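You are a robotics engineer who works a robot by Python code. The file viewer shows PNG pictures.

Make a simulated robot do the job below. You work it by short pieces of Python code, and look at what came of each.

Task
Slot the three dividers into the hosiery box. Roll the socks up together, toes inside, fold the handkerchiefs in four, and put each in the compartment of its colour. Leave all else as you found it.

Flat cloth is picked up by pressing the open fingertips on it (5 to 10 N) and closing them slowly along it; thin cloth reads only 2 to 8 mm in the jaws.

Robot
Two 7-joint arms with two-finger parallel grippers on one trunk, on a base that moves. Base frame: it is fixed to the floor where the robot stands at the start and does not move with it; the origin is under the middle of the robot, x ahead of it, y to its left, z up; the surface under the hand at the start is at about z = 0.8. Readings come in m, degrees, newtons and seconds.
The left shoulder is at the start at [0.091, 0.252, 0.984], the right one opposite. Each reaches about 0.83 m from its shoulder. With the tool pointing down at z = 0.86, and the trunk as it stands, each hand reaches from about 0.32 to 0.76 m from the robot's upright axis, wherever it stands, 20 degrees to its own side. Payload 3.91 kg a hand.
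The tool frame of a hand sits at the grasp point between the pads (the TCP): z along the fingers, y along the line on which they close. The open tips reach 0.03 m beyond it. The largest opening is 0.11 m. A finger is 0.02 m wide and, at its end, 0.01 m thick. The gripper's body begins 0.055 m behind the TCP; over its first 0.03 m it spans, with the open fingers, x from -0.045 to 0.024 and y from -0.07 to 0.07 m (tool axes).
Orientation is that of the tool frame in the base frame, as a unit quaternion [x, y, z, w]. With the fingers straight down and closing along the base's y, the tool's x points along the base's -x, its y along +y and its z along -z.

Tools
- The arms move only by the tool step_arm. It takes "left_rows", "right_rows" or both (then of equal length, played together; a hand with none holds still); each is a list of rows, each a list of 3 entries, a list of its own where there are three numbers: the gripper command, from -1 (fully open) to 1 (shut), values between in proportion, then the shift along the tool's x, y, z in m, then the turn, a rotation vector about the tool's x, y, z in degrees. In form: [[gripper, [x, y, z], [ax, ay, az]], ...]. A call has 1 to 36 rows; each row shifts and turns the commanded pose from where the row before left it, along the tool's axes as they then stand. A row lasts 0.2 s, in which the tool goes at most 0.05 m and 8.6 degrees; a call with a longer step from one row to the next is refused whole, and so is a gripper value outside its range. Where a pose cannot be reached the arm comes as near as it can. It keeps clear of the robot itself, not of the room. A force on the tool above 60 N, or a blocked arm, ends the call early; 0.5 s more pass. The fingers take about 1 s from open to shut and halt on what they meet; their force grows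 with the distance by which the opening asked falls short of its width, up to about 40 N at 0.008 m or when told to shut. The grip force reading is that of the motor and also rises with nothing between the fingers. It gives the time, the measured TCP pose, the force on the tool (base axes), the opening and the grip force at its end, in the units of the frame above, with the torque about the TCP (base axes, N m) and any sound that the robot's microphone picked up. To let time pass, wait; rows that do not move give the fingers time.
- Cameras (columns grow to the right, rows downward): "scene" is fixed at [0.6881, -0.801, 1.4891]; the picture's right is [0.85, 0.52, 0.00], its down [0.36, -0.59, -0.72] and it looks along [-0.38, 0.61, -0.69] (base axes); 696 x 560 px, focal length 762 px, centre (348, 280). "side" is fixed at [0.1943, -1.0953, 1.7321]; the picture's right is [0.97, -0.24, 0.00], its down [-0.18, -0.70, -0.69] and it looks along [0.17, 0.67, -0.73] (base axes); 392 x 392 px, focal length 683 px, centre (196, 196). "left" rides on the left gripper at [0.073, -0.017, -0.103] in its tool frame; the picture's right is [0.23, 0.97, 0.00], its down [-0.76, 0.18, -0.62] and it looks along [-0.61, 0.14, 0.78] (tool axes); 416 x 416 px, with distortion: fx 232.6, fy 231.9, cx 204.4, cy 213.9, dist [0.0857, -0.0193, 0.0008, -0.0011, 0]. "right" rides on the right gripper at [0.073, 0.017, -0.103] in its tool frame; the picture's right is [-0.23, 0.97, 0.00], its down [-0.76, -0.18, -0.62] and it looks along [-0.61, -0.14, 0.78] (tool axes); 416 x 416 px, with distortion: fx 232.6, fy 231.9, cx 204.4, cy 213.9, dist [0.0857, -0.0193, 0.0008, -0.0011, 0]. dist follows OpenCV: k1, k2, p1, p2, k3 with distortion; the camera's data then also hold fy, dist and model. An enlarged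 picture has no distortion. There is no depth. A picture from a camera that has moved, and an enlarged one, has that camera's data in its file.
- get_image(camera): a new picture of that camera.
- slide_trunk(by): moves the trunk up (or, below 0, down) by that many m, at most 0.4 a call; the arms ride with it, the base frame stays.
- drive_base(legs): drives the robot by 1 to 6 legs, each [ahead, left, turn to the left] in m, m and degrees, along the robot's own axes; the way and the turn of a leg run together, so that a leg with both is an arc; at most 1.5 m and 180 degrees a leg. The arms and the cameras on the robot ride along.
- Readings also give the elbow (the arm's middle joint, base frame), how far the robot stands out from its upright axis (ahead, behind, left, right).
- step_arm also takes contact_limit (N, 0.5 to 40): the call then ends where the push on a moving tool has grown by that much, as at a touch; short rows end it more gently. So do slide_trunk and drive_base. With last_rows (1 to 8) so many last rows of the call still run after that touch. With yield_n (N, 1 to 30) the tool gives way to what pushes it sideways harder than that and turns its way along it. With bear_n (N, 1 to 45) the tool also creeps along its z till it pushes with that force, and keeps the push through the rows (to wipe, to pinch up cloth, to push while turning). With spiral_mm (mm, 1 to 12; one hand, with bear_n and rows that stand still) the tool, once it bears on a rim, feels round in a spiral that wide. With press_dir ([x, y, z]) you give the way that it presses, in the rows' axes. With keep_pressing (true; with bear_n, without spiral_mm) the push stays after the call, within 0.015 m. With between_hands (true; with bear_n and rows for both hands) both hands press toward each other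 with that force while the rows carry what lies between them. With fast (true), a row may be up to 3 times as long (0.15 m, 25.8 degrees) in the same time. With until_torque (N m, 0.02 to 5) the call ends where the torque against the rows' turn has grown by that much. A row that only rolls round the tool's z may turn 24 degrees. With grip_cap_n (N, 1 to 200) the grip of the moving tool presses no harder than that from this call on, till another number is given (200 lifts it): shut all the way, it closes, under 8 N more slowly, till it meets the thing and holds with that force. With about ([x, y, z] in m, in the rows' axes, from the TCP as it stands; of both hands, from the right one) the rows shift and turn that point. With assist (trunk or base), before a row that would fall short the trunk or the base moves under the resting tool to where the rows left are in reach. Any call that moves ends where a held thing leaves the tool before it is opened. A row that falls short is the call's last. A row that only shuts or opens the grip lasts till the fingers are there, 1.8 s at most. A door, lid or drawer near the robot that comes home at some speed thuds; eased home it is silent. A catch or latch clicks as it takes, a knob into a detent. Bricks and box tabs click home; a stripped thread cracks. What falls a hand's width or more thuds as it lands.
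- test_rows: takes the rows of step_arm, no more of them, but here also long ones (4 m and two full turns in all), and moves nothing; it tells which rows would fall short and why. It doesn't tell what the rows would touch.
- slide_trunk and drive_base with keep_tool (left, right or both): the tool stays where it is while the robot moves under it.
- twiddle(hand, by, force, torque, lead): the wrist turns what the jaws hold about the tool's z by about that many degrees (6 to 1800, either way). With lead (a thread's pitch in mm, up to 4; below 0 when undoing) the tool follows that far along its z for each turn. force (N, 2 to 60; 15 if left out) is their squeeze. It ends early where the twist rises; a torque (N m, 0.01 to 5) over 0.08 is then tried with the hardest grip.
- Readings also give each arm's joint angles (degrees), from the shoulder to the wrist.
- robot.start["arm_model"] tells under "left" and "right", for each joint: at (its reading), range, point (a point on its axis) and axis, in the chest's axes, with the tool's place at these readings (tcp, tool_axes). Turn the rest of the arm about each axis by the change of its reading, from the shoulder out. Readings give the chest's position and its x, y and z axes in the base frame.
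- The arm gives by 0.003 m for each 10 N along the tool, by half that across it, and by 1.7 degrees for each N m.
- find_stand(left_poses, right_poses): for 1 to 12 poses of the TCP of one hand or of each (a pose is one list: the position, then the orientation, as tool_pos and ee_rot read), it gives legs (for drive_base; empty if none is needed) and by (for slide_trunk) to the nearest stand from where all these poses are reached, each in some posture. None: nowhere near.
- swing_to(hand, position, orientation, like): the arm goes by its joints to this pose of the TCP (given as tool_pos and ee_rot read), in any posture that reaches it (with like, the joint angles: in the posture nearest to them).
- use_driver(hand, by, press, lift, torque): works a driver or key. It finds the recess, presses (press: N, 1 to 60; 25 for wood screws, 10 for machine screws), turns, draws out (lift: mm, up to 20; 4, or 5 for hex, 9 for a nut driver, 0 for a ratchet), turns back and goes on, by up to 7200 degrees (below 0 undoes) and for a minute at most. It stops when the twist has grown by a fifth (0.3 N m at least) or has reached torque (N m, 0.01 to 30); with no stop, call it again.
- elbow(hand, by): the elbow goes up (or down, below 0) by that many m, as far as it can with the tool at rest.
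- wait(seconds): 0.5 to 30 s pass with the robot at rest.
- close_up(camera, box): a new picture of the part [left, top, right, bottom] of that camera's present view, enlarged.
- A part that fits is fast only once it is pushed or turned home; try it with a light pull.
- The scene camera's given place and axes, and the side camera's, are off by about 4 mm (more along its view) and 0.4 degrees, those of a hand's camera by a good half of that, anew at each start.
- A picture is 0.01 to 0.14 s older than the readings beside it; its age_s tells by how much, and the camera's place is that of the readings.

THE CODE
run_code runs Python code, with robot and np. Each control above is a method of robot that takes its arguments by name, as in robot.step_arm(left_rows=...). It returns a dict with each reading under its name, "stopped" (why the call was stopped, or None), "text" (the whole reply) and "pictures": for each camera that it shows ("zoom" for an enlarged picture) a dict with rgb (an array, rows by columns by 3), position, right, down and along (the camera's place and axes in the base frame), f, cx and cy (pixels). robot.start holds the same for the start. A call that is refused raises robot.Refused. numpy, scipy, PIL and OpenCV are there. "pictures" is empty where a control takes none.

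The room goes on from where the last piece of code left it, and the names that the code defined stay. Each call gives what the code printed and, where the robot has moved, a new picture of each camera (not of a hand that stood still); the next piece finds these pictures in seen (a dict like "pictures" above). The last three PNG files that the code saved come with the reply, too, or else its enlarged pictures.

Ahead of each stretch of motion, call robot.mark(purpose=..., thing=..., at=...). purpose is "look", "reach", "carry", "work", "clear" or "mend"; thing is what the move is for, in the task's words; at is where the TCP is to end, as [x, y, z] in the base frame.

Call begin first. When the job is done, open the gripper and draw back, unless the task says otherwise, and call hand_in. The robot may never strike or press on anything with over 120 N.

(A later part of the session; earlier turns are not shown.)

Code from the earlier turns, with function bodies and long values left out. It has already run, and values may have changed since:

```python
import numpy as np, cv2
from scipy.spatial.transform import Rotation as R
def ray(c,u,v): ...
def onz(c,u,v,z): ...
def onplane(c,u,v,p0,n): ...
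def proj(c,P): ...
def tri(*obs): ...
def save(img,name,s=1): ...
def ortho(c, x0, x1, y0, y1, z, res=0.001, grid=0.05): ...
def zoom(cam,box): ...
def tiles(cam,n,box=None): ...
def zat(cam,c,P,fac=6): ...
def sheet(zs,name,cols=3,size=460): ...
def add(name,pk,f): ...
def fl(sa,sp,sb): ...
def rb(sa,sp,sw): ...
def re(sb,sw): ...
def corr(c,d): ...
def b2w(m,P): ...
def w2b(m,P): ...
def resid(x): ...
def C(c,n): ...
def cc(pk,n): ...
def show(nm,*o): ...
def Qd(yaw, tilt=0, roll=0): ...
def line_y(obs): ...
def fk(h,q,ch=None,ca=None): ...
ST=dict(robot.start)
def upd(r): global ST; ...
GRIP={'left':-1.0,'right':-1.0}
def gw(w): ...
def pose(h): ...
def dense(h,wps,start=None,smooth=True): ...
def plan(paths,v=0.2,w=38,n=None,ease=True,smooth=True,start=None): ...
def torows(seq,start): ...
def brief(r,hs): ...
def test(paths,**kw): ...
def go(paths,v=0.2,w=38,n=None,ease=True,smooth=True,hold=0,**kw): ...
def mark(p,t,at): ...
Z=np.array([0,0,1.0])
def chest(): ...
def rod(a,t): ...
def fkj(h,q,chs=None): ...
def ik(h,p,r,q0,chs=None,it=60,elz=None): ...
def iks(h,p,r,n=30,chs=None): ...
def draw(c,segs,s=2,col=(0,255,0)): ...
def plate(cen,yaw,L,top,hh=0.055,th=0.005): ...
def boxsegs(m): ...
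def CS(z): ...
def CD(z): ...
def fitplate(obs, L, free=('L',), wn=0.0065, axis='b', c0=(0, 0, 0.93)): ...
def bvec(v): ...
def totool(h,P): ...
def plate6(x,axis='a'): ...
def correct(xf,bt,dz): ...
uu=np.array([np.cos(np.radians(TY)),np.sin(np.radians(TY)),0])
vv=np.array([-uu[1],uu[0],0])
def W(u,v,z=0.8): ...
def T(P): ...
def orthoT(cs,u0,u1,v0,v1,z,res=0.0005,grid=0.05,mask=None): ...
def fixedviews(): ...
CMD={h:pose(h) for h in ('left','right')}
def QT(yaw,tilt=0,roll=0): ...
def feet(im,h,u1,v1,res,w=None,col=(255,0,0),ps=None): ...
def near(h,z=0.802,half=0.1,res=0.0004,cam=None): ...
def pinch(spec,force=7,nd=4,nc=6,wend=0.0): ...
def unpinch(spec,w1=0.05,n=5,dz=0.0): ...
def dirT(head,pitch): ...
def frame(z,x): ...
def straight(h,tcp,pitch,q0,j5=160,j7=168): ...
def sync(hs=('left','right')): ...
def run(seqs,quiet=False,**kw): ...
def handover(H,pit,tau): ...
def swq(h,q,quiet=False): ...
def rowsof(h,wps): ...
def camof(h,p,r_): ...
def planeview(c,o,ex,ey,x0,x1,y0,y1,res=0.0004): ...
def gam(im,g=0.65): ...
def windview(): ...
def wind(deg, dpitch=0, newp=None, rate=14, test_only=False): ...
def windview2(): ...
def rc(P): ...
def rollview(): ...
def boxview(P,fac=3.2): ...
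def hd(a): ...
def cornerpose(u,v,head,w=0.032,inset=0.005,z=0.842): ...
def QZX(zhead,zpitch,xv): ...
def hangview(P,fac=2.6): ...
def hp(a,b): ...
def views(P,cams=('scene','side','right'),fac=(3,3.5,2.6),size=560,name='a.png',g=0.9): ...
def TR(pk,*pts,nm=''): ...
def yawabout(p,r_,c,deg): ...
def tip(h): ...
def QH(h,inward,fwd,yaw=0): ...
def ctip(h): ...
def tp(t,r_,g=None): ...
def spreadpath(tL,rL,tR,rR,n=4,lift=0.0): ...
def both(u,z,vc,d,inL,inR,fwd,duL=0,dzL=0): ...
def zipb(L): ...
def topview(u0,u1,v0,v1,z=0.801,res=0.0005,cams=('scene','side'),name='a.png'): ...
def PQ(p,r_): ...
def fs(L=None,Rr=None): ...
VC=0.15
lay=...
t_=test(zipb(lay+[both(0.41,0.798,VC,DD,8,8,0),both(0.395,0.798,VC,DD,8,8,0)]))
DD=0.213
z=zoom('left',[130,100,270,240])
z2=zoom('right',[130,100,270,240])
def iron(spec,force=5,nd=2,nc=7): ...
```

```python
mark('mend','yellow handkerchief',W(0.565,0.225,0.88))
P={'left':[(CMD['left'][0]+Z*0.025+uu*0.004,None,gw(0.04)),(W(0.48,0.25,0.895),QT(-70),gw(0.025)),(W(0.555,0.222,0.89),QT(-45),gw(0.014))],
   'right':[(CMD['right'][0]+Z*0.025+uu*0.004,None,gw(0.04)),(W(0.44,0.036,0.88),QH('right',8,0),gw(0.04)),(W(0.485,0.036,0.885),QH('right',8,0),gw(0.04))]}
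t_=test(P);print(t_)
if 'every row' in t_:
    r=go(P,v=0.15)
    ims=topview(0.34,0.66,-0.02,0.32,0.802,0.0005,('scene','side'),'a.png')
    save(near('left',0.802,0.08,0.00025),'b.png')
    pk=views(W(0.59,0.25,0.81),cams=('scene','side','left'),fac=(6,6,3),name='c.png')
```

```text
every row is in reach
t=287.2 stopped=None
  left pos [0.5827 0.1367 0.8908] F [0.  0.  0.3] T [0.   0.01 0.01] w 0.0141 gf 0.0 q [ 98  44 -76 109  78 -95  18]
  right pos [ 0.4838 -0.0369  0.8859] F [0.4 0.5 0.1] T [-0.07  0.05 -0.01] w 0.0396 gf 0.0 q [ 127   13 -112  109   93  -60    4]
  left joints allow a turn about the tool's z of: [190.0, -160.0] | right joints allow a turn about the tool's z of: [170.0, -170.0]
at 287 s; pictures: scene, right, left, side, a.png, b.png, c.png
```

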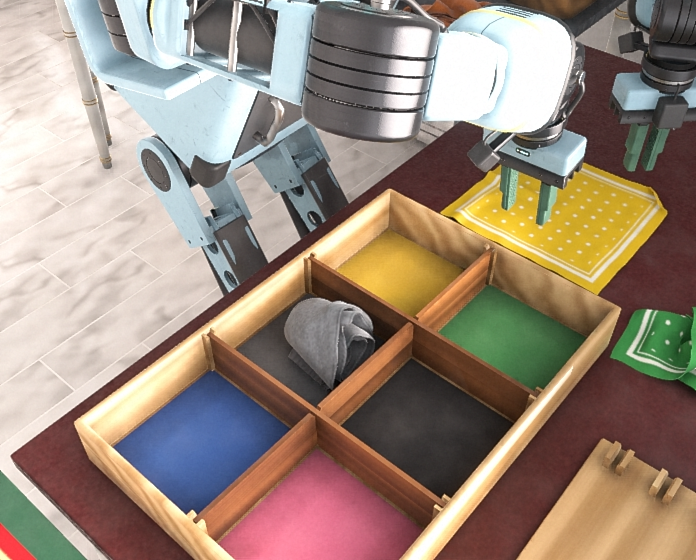

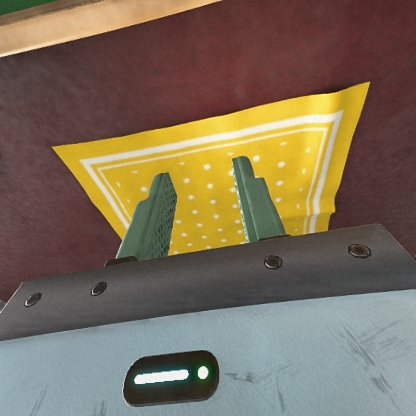

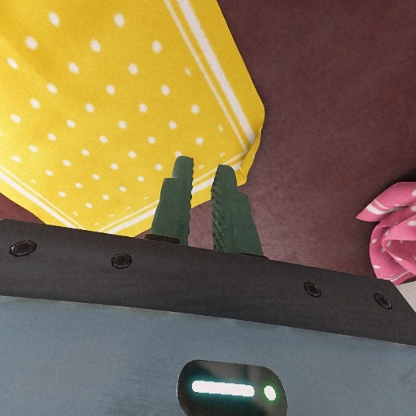

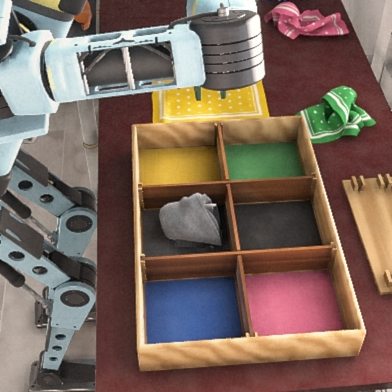

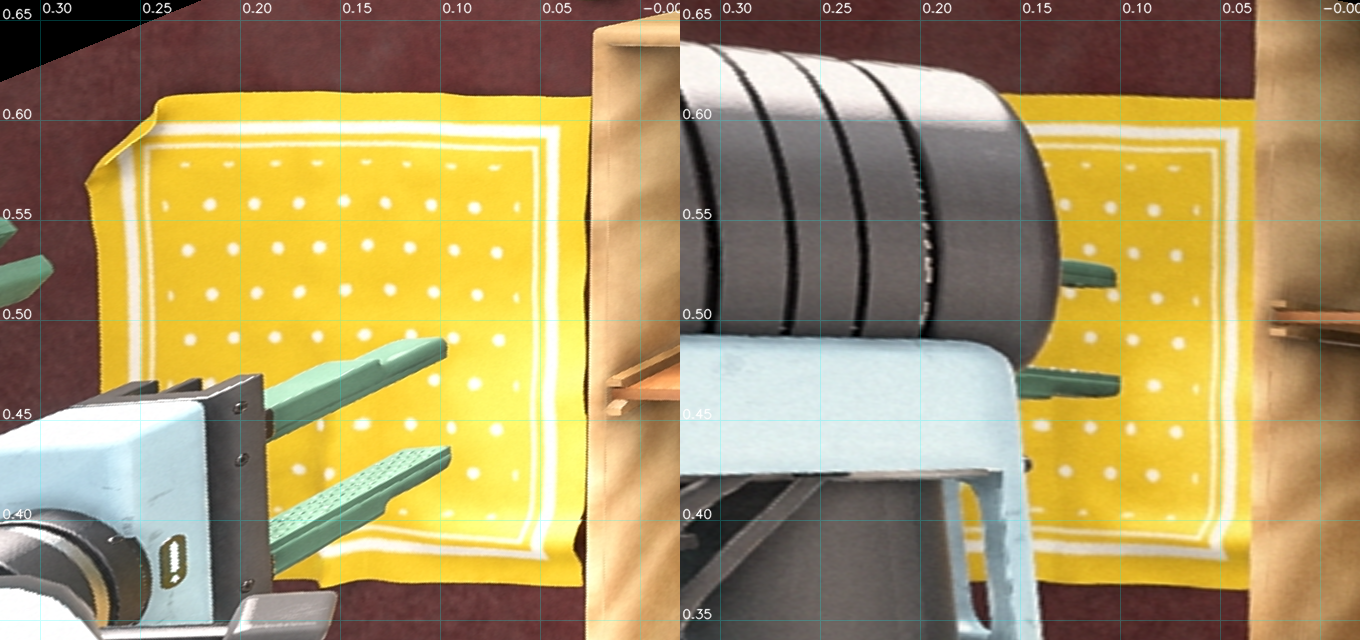

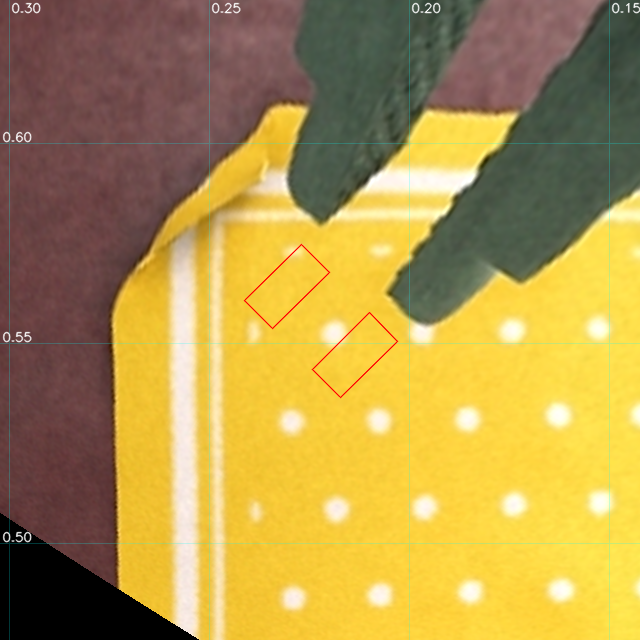

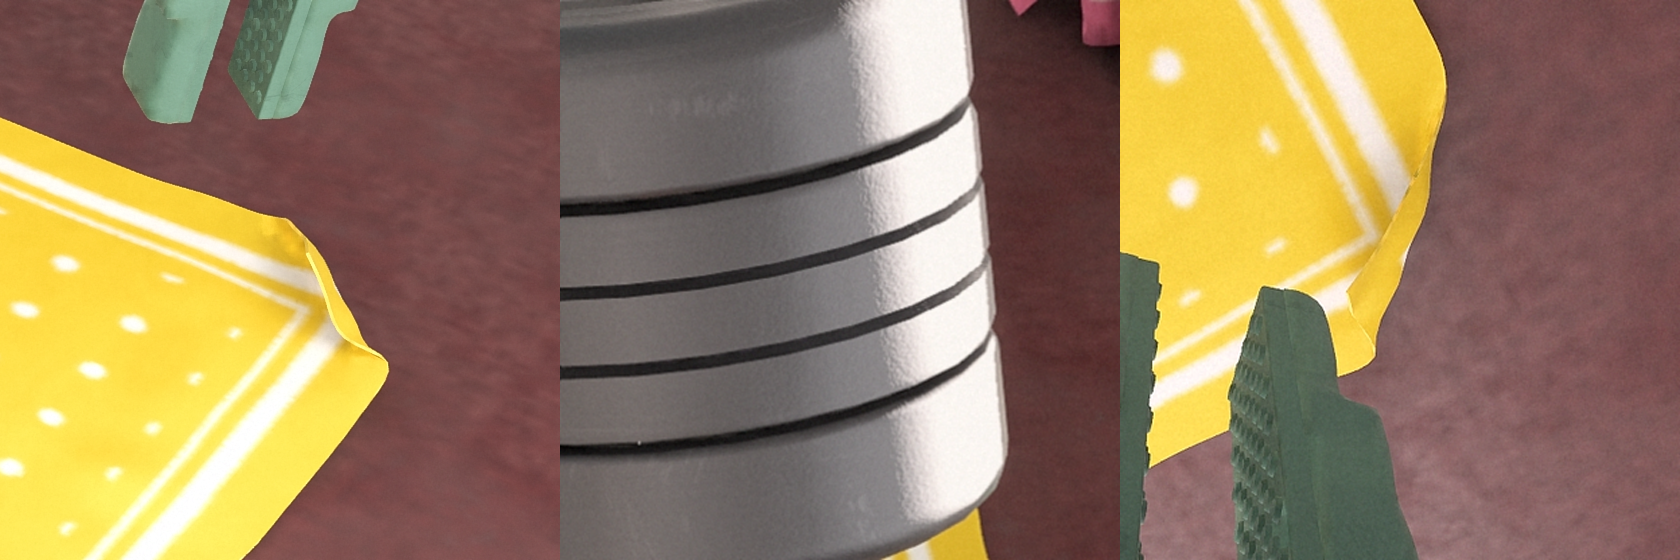

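```python
r=go({'left':[tp(W(0.557,0.2245,0.806),QT(-45,0,1.2),gw(0.014))]},v=0.08)
r=iron({'left':(hd(45)*0.032,0.078)},force=5,nd=4,nc=7)
pk=views(W(0.59,0.25,0.81),cams=('scene','left'),fac=(5,1.6),name='c.png')
```

```text
t=288.8 stopped=None
  left pos [0.5839 0.1382 0.8361] F [ 0.1 -0.2  0.4] T [0.02 0.02 0.01] w 0.0141 gf 0.1 q [ 93  43 -79 107  71 -90  17]
  left joints allow a turn about the tool's z of: [190.0, -170.0]
t=291.4 stopped=None
  left pos [0.6096 0.1563 0.8286] F [-1.2 -1.2  4.8] T [-0.12  0.27  0.02] w 0.0785 gf 0.6 q [ 93  44 -78 102  72 -88  11]
  left joints allow a turn about the tool's z of: [180.0, -180.0]
at 291 s; pictures: scene, left, side, c.png
```

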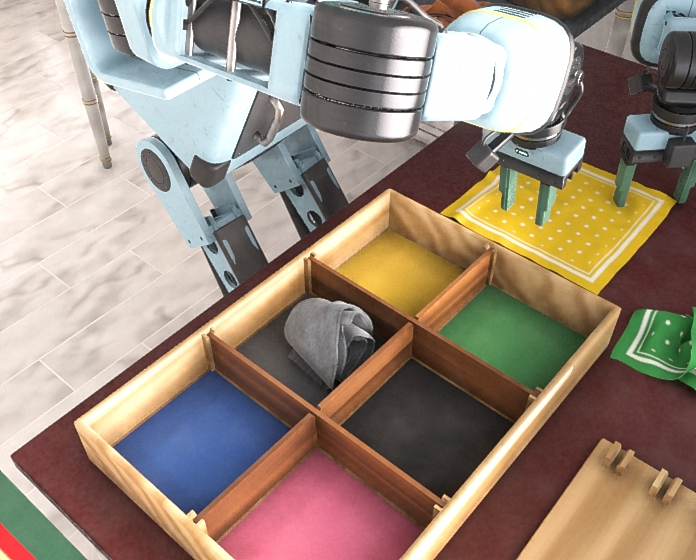

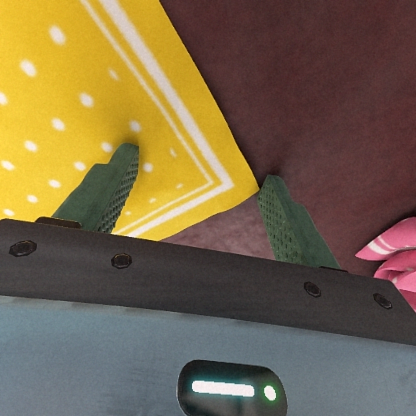

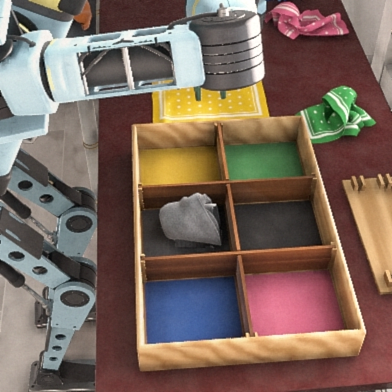

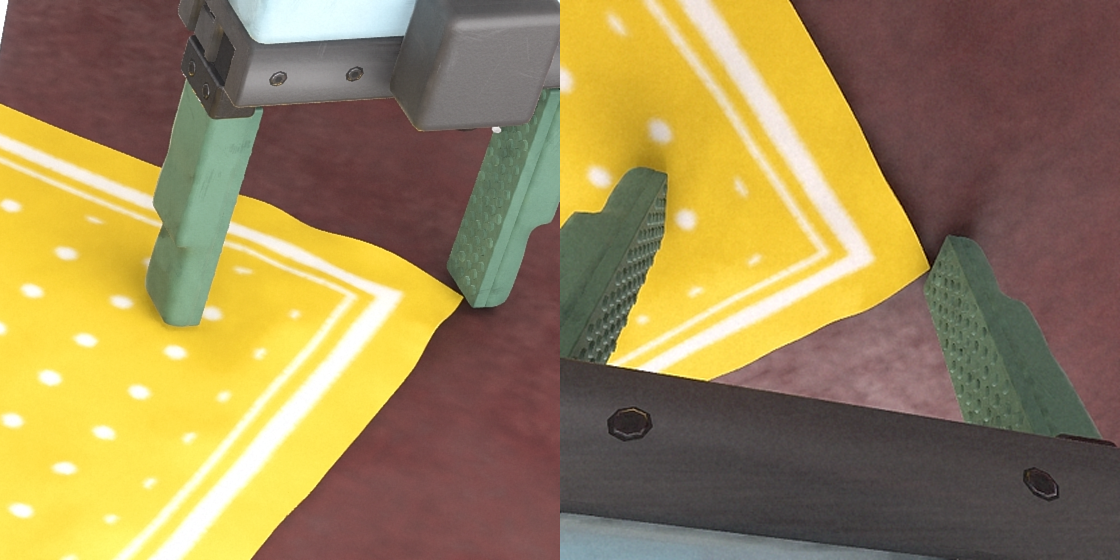

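```python
mark('reach','yellow handkerchief',W(0.489,0.26,0.83))
P={'left':[(CMD['left'][0]+Z*0.022,None,gw(0.074)),(W(0.54,0.262,0.88),QT(-68),gw(0.055)),(W(0.489,0.261,0.875),QH('left',8,0),gw(0.04))]}
r=go(P,v=0.15)
ims=topview(0.34,0.66,-0.02,0.32,0.802,0.0005,('scene',),'a.png')
save(np.hstack([near('left',0.8015,0.15,0.0004),near('right',0.8015,0.15,0.0004)]),'b.png')
```

```text
t=293.7 stopped=None
  left pos [0.5228 0.1866 0.875 ] F [0.4 0.  0.4] T [0.01 0.05 0.  ] w 0.0414 gf 0.0 q [ 93  60 -76 124  80 -83 -28]
  left joints allow a turn about the tool's z of: [140.0, -200.0]
Traceback (most recent call last):
  File "code132", line 5, in <module>
    save(np.hstack([near('left',0.8015,0.15,0.0004),near('right',0.8015,0.15,0.0004)]),'b.png')
         ~~~~~~~~~^^^^^^^^^^^^^^^^^^^^^^^^^^^^^^^^^^^^^^^^^^^^^^^^^^^^^^^^^^^^^^^^^^^^
ValueError: all the input array dimensions except for the concatenation axis must match exactly, but along dimension 0, the array at index 0 has size 751 and the array at index 1 has size 750
at 294 s; pictures: scene, left, side, a.png
```

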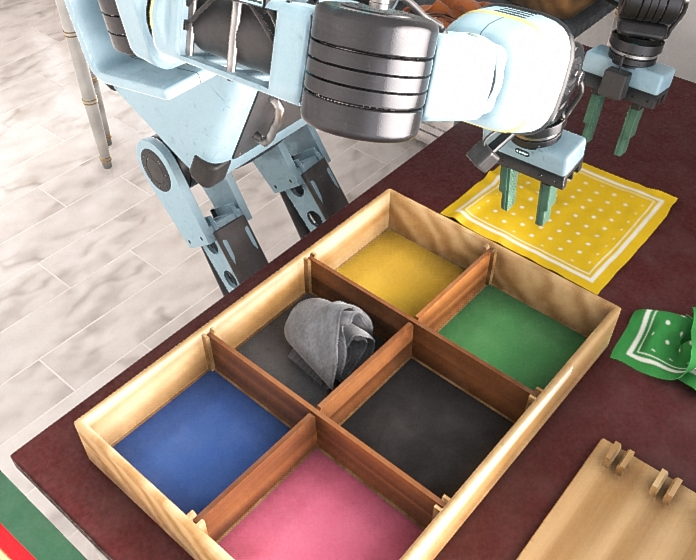

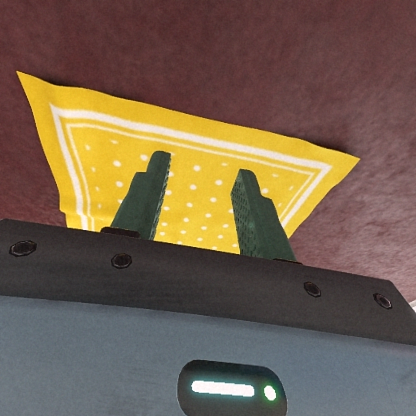

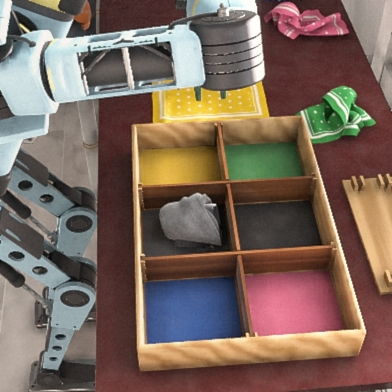

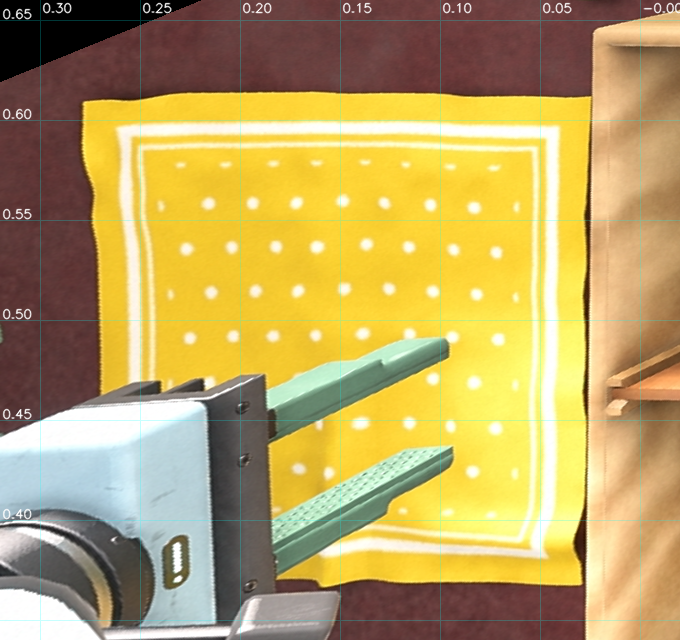

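```python
def hs(ims):
    H=min(i.shape[0] for i in ims);return np.hstack([i[:H] for i in ims])
save(hs([near('left',0.8015,0.15,0.0004),near('right',0.8015,0.15,0.0004)]),'b.png')
```

```text
at 294 s; pictures: b.png
```

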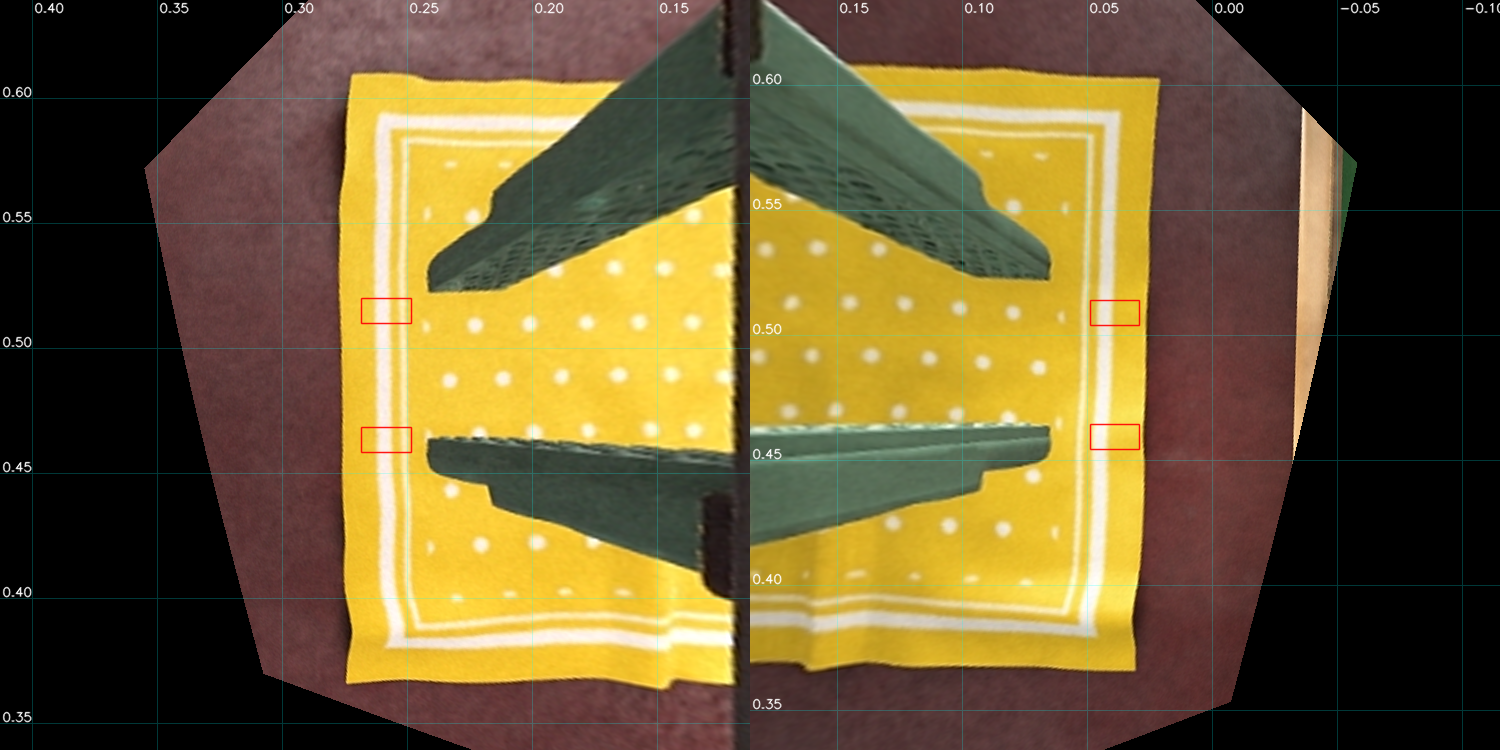

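```python
P={'left':[tp(W(0.4868,0.256,0.807),QH('left',8,0,0),gw(0.04))],'right':[tp(W(0.4858,0.046,0.807),QH('right',8,0,-1.5),gw(0.04))]}
r=go(P,v=0.08)
r=pinch({'left':((0,0,0),0),'right':((0,0,0),0)},force=7,nd=4,nc=6)
save(hs([near('left',0.8015,0.15,0.0004),near('right',0.8015,0.15,0.0004)]),'b.png')
```

```text
t=295.3 stopped=None
  left pos [0.5211 0.1856 0.8371] F [ 0.2 -0.1  0.3] T [0.02 0.04 0.  ] w 0.0414 gf 0.0 q [ 89  60 -78 122  76 -80 -29]
  right pos [ 0.4853 -0.0323  0.837 ] F [0.2 0.5 0.1] T [-0.06  0.03  0.  ] w 0.0396 gf 0.2 q [ 122   10 -115  106   88  -58    6]
  left joints allow a turn about the tool's z of: [140.0, -200.0] | right joints allow a turn about the tool's z of: [170.0, -170.0]
t=303.5 stopped=None
  left pos [0.5204 0.1837 0.8294] F [0.  0.8 8.3] T [0.07 0.09 0.  ] w 0.0019 gf 30.4 q [ 88  59 -78 122  74 -79 -29]
  right pos [ 0.4852 -0.0303  0.8305] F [-0.1  1.5  6.1] T [-0.07  0.09 -0.01] w 0.0000 gf 21.7 q [ 121   10 -115  105   87  -57    6]
  left joints allow a turn about the tool's z of: [140.0, -200.0] | right joints allow a turn about the tool's z of: [170.0, -170.0]
at 304 s; pictures: scene, right, left, side, b.png
```

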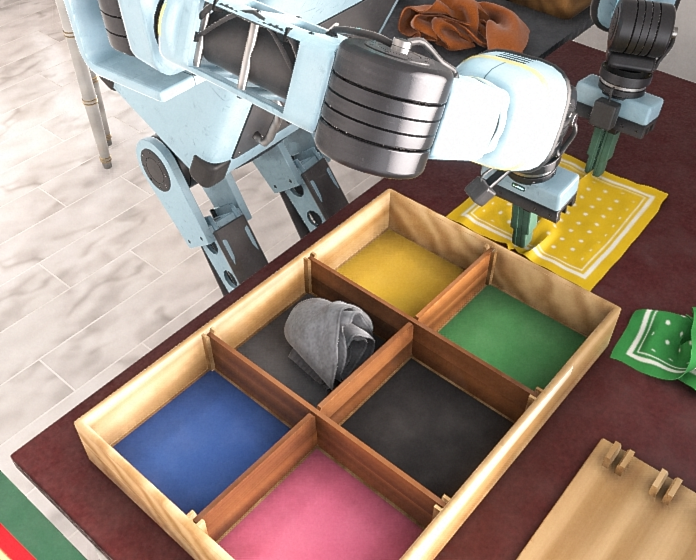

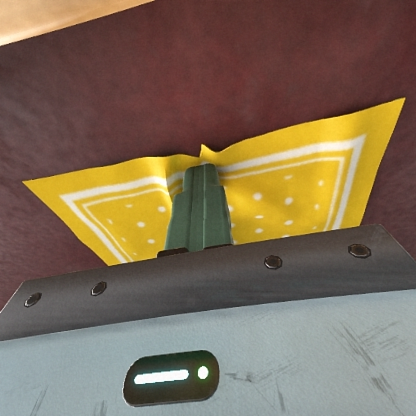

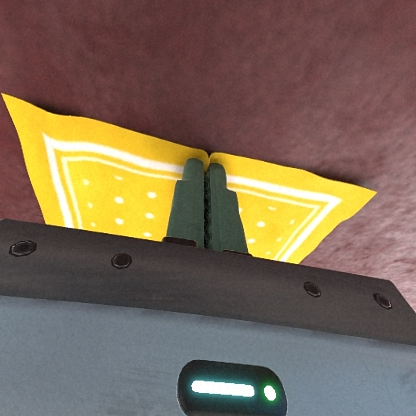

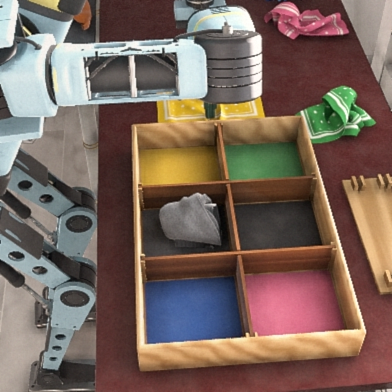

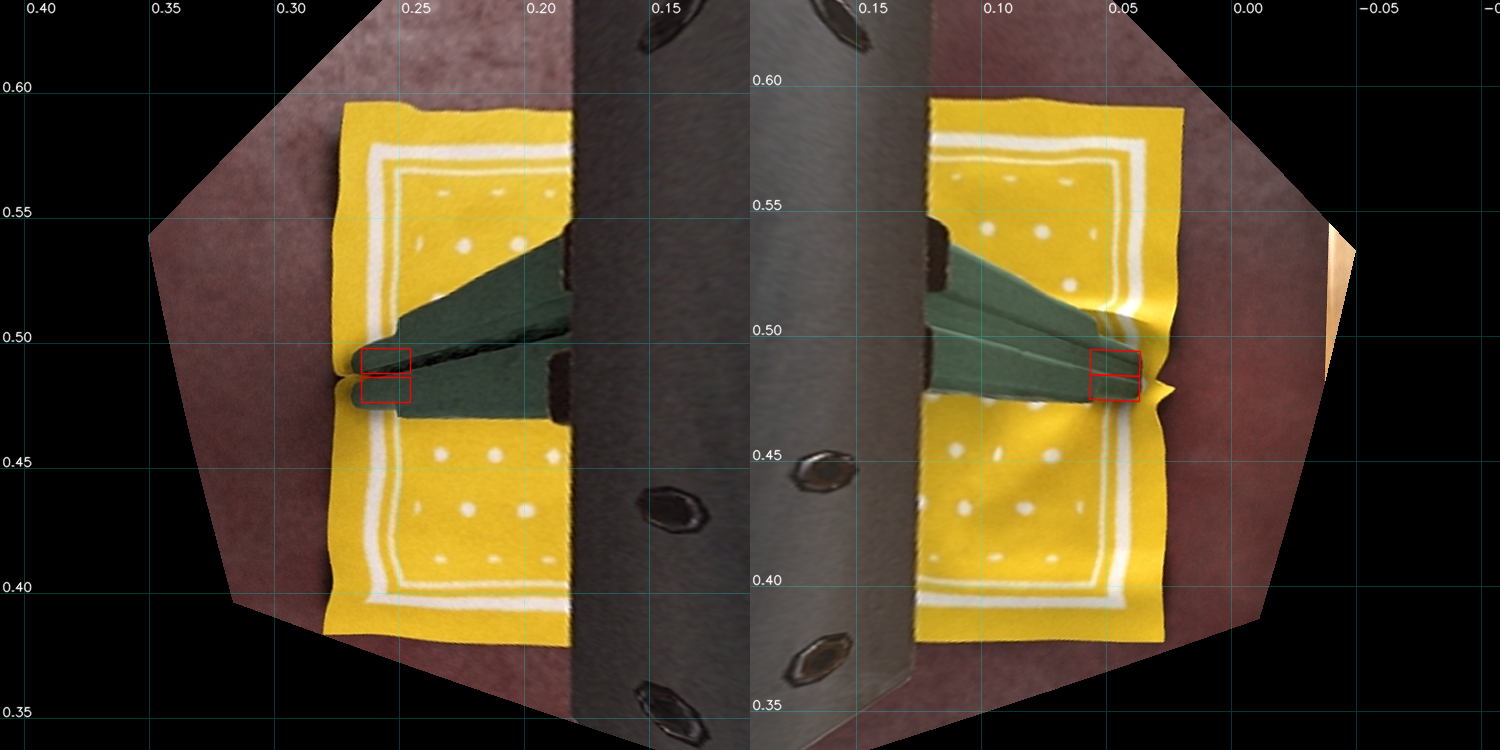

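```python
z=zoom('right',[150,110,260,220]);z2=zoom('scene',[480,200,580,280]);save(hs([cv2.resize(z['rgb'],(560,560)),z2['rgb']]),'b.png',1.2)
```

```text
at 304 s; pictures: b.png
```

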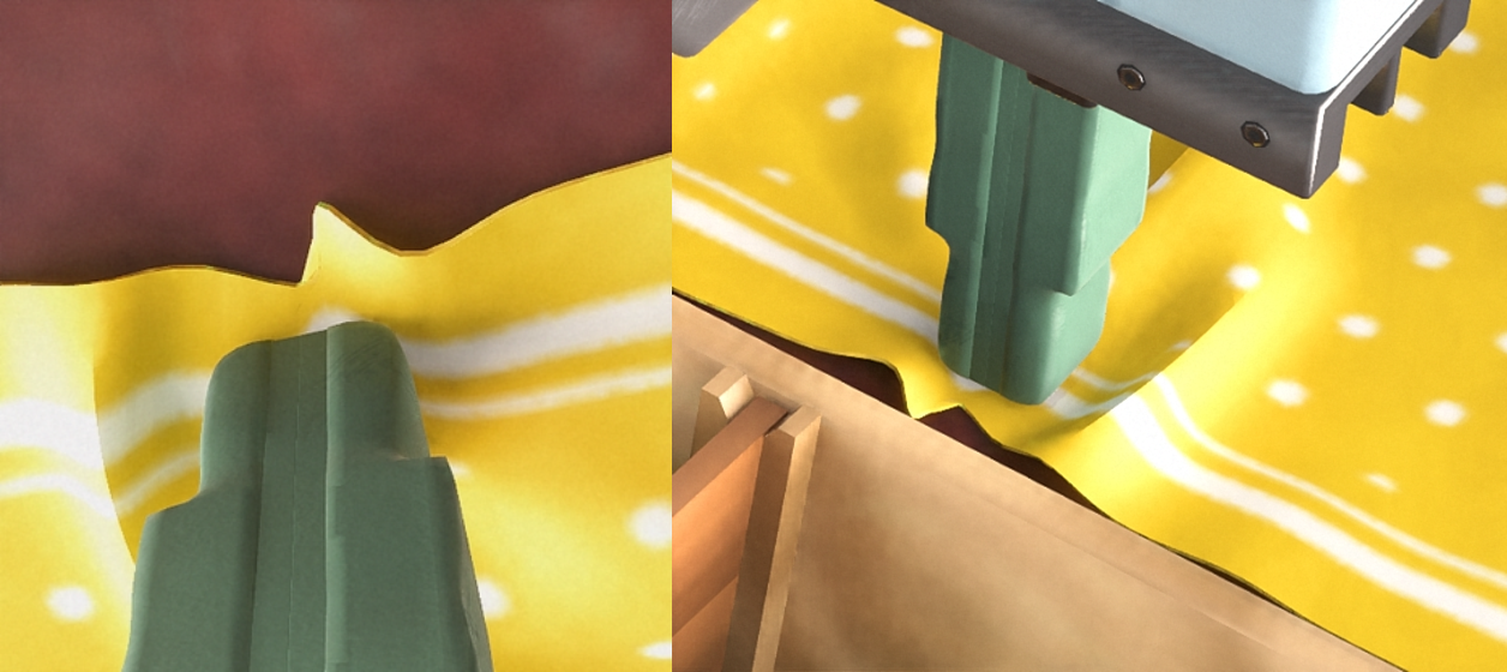

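```python
mark('mend','yellow handkerchief',W(0.486,0.042,0.83))
p,r_=CMD['right']
r=run({'right':[(p+Z*0.008,r_,1.0),(p+Z*0.018,r_,gw(0.015)),(p+Z*0.024,r_,gw(0.032)),(p+Z*0.026,r_,gw(0.044))]})
z2=zoom('scene',[470,180,610,290]);save(hs([near('right',0.8015,0.14,0.0005),z2['rgb']]),'b.png',1.2)
```

```text
t=304.6 stopped=None
  right pos [ 0.4851 -0.0307  0.8537] F [0.4 0.4 0.1] T [-0.05  0.05 -0.01] w 0.0441 gf 0.0 q [ 123   11 -113  106   89  -59    6]
  right joints allow a turn about the tool's z of: [160.0, -170.0]
at 305 s; pictures: scene, right, side, b.png
```

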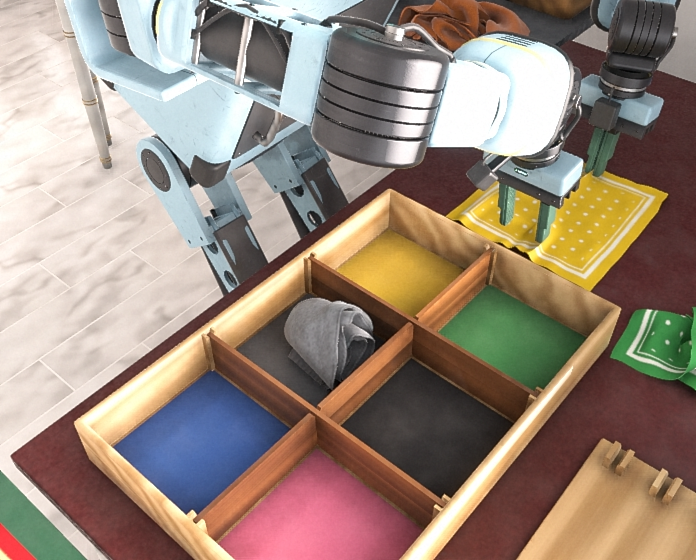

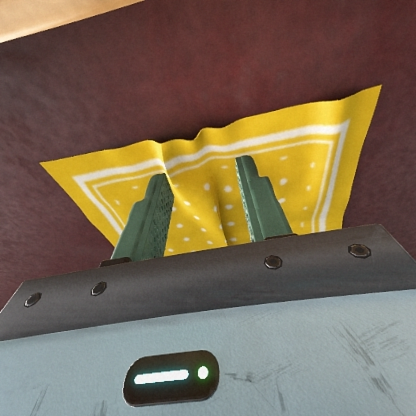

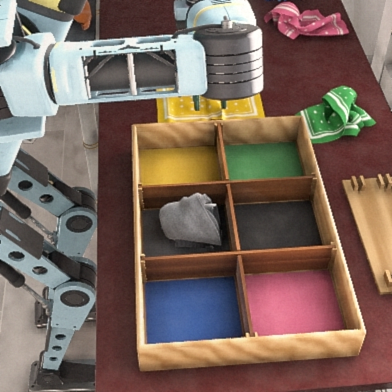

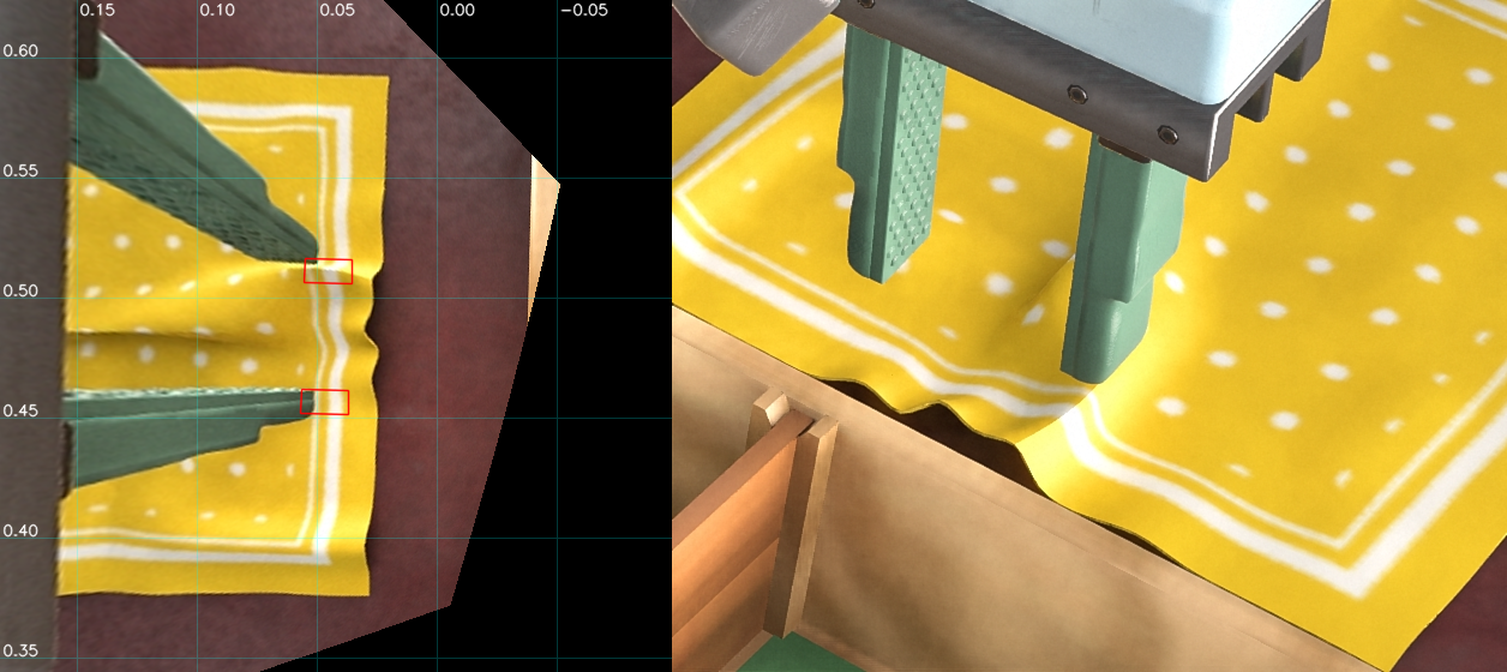

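```python
r=go({'right':[tp(W(0.484,0.048,0.818),QH('right',8,0,-1.5),gw(0.062)),tp(W(0.484,0.049,0.805),QH('right',8,0,-1.5),gw(0.064))]},v=0.04)
r=pinch({'right':((0,0,0),0)},force=5,nd=3,nc=5,wend=0.022)
z=zoom('right',[120,90,290,260]);z2=zoom('scene',[470,180,610,290]);save(hs([cv2.resize(z['rgb'],(560,560)),z2['rgb']]),'b.png',1.2)
```

```text
t=305.9 stopped=None
  right pos [ 0.4854 -0.0288  0.8346] F [0.3 0.5 0.2] T [-0.07  0.05  0.  ] w 0.0621 gf 0.1 q [ 121   10 -114  105   87  -58    6]
  right joints allow a turn about the tool's z of: [170.0, -170.0]
t=309.2 stopped=None
  right pos [ 0.485  -0.027   0.8306] F [-2.  -0.3  8.1] T [-0.1   0.24  0.  ] w 0.0215 gf 1.0 q [ 120   10 -114  104   87  -58    6]
  right joints allow a turn about the tool's z of: [170.0, -170.0]
at 309 s; pictures: scene, right, side, b.png
```

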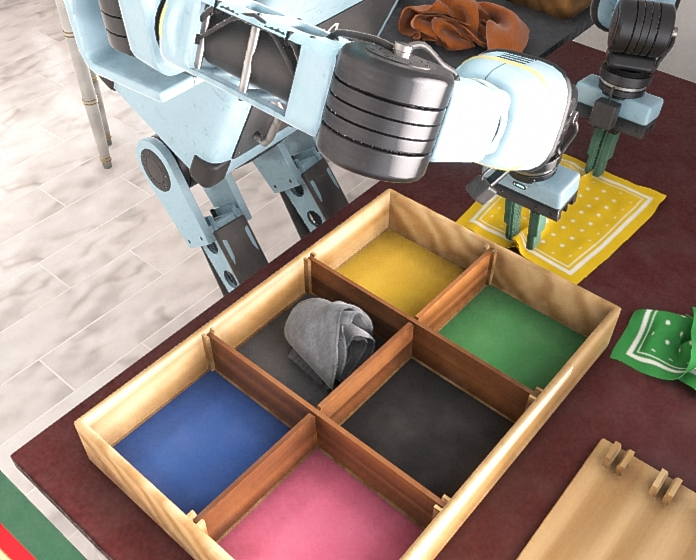

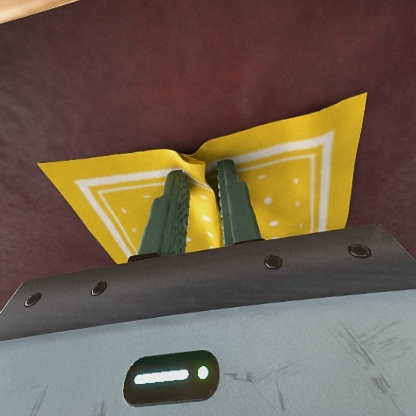

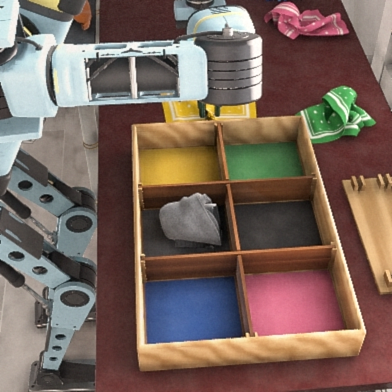

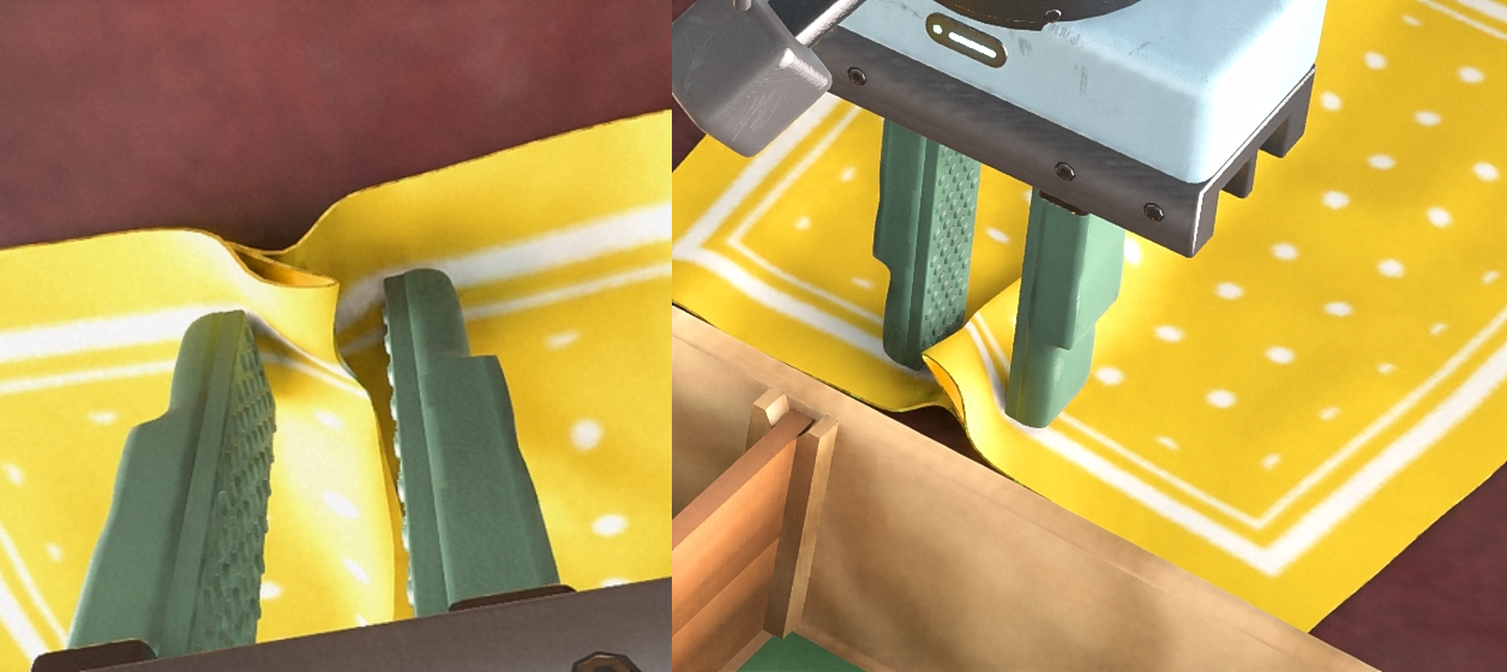

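```python
r=iron({'right':(uu*0.0,0.104)},force=5,nd=1,nc=7)
z2=zoom('scene',[470,150,660,290]);save(hs([near('right',0.8015,0.14,0.0005),z2['rgb']]),'b.png',1.2)
```

```text
t=312.6 stopped=None
  right pos [ 0.4863 -0.0274  0.8312] F [ 1.5 -0.7  7.5] T [-0.06  0.43  0.05] w 0.1041 gf 0.1 q [ 120   10 -114  104   87  -59    6]
  right joints allow a turn about the tool's z of: [170.0, -170.0]
at 313 s; pictures: scene, right, side, b.png
```

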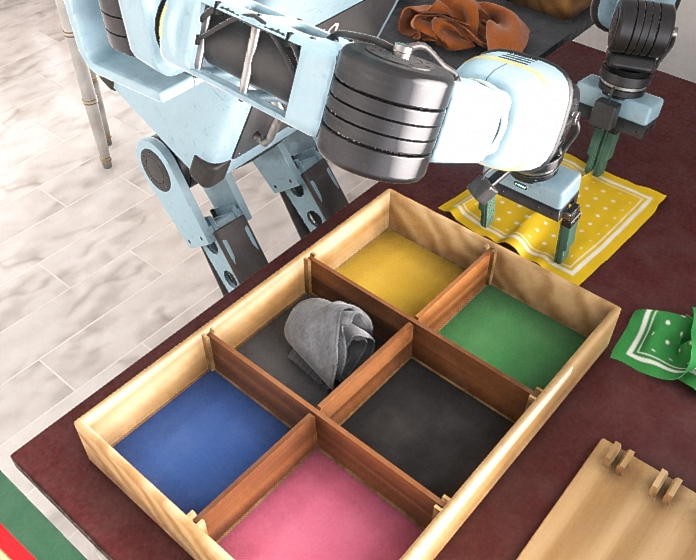

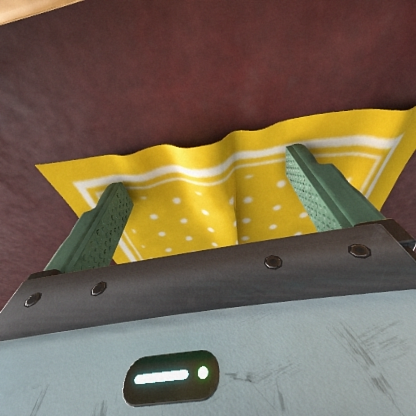

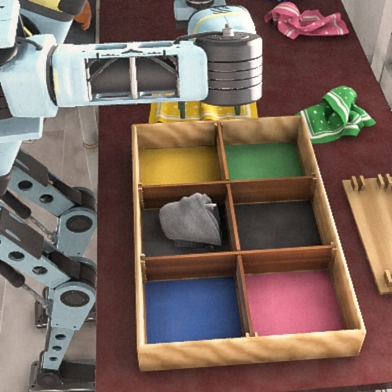

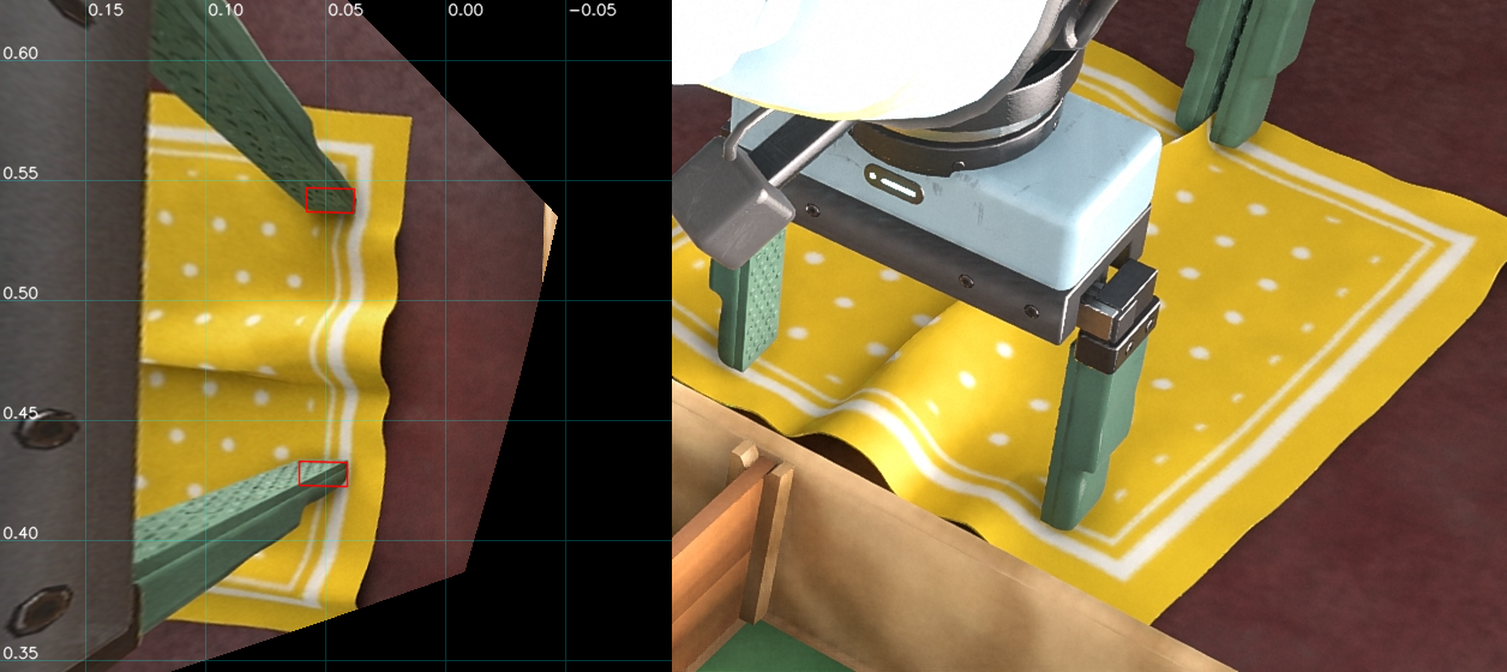

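```python
def bal(h):
    F=np.array(ST[h+'_force']);Tq=np.array(ST[h+'_wrist_torque']);p,r_=pose(h)
    y=r_.apply([0,1,0]);x=r_.apply([1,0,0]);z=r_.apply([0,0,1])
    Tt=Tq-np.cross(z*0.03,F)-TB[h]   # about the tip
    off=np.cross(y,Z)@Tt/max(F[2],0.5)
    print(h,'Fz %.1f'%F[2],'load offset along tool y %.4f'%off,'half span %.4f'%(ST[h+'_grip_width']/2+0.005),'told slope of y %.2f deg'%np.degrees(np.arcsin(y[2])),'cmd %.2f'%np.degrees(np.arcsin(CMD[h][1].apply([0,1,0])[2])),'y heading',np.round([y@uu,y@vv],2))
    return off
TB={'left':np.array([0.02,0.04,0]),'right':np.array([-0.06,0.05,0])}
bal('right')
def lev(h,deg,force=7):
    # lower the +y finger by deg about the tip centre
    p,r_=CMD[h];y=r_.apply([0,1,0]);ax=np.cross(Z,y);ax/=np.linalg.norm(ax)
    t=p+r_.apply([0,0,0.03]);r2=R.from_rotvec(ax*np.radians(deg))*r_
    w=tp(t,r2,GRIP[h])
    r=run({h:[w,w,w]},bear_n=force,quiet=True);return bal(h)
lev('right',-0.9,6)
```

```text
right Fz 7.5 load offset along tool y 0.0560 half span 0.0570 told slope of y 0.36 deg cmd 0.00 y heading [-1.    0.03]
right Fz 6.0 load offset along tool y 0.0468 half span 0.0570 told slope of y 1.09 deg cmd 0.90 y heading [-1.    0.02]
at 313 s; pictures: scene, side
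```

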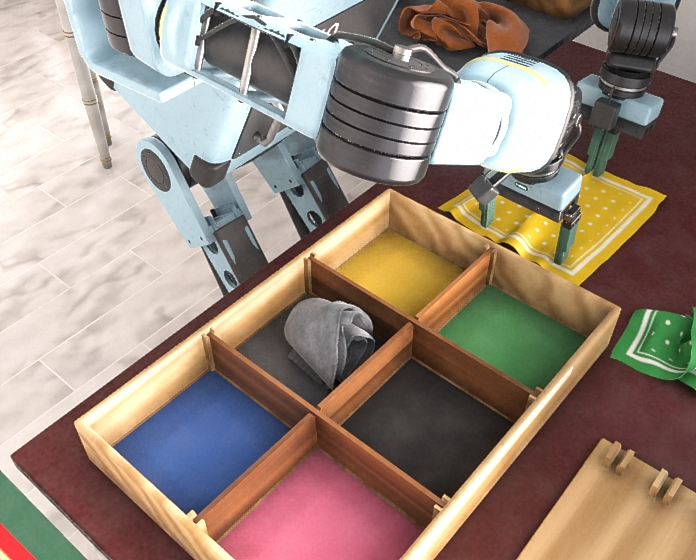

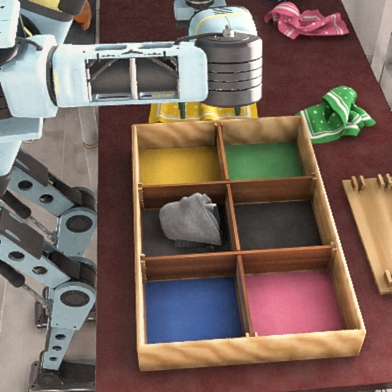

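```python
lev('right',-0.45,6)
```

```text
right Fz 4.2 load offset along tool y 0.0071 half span 0.0570 told slope of y 1.18 deg cmd 1.35 y heading [-1.    0.02]
at 314 s; pictures: scene, side
```

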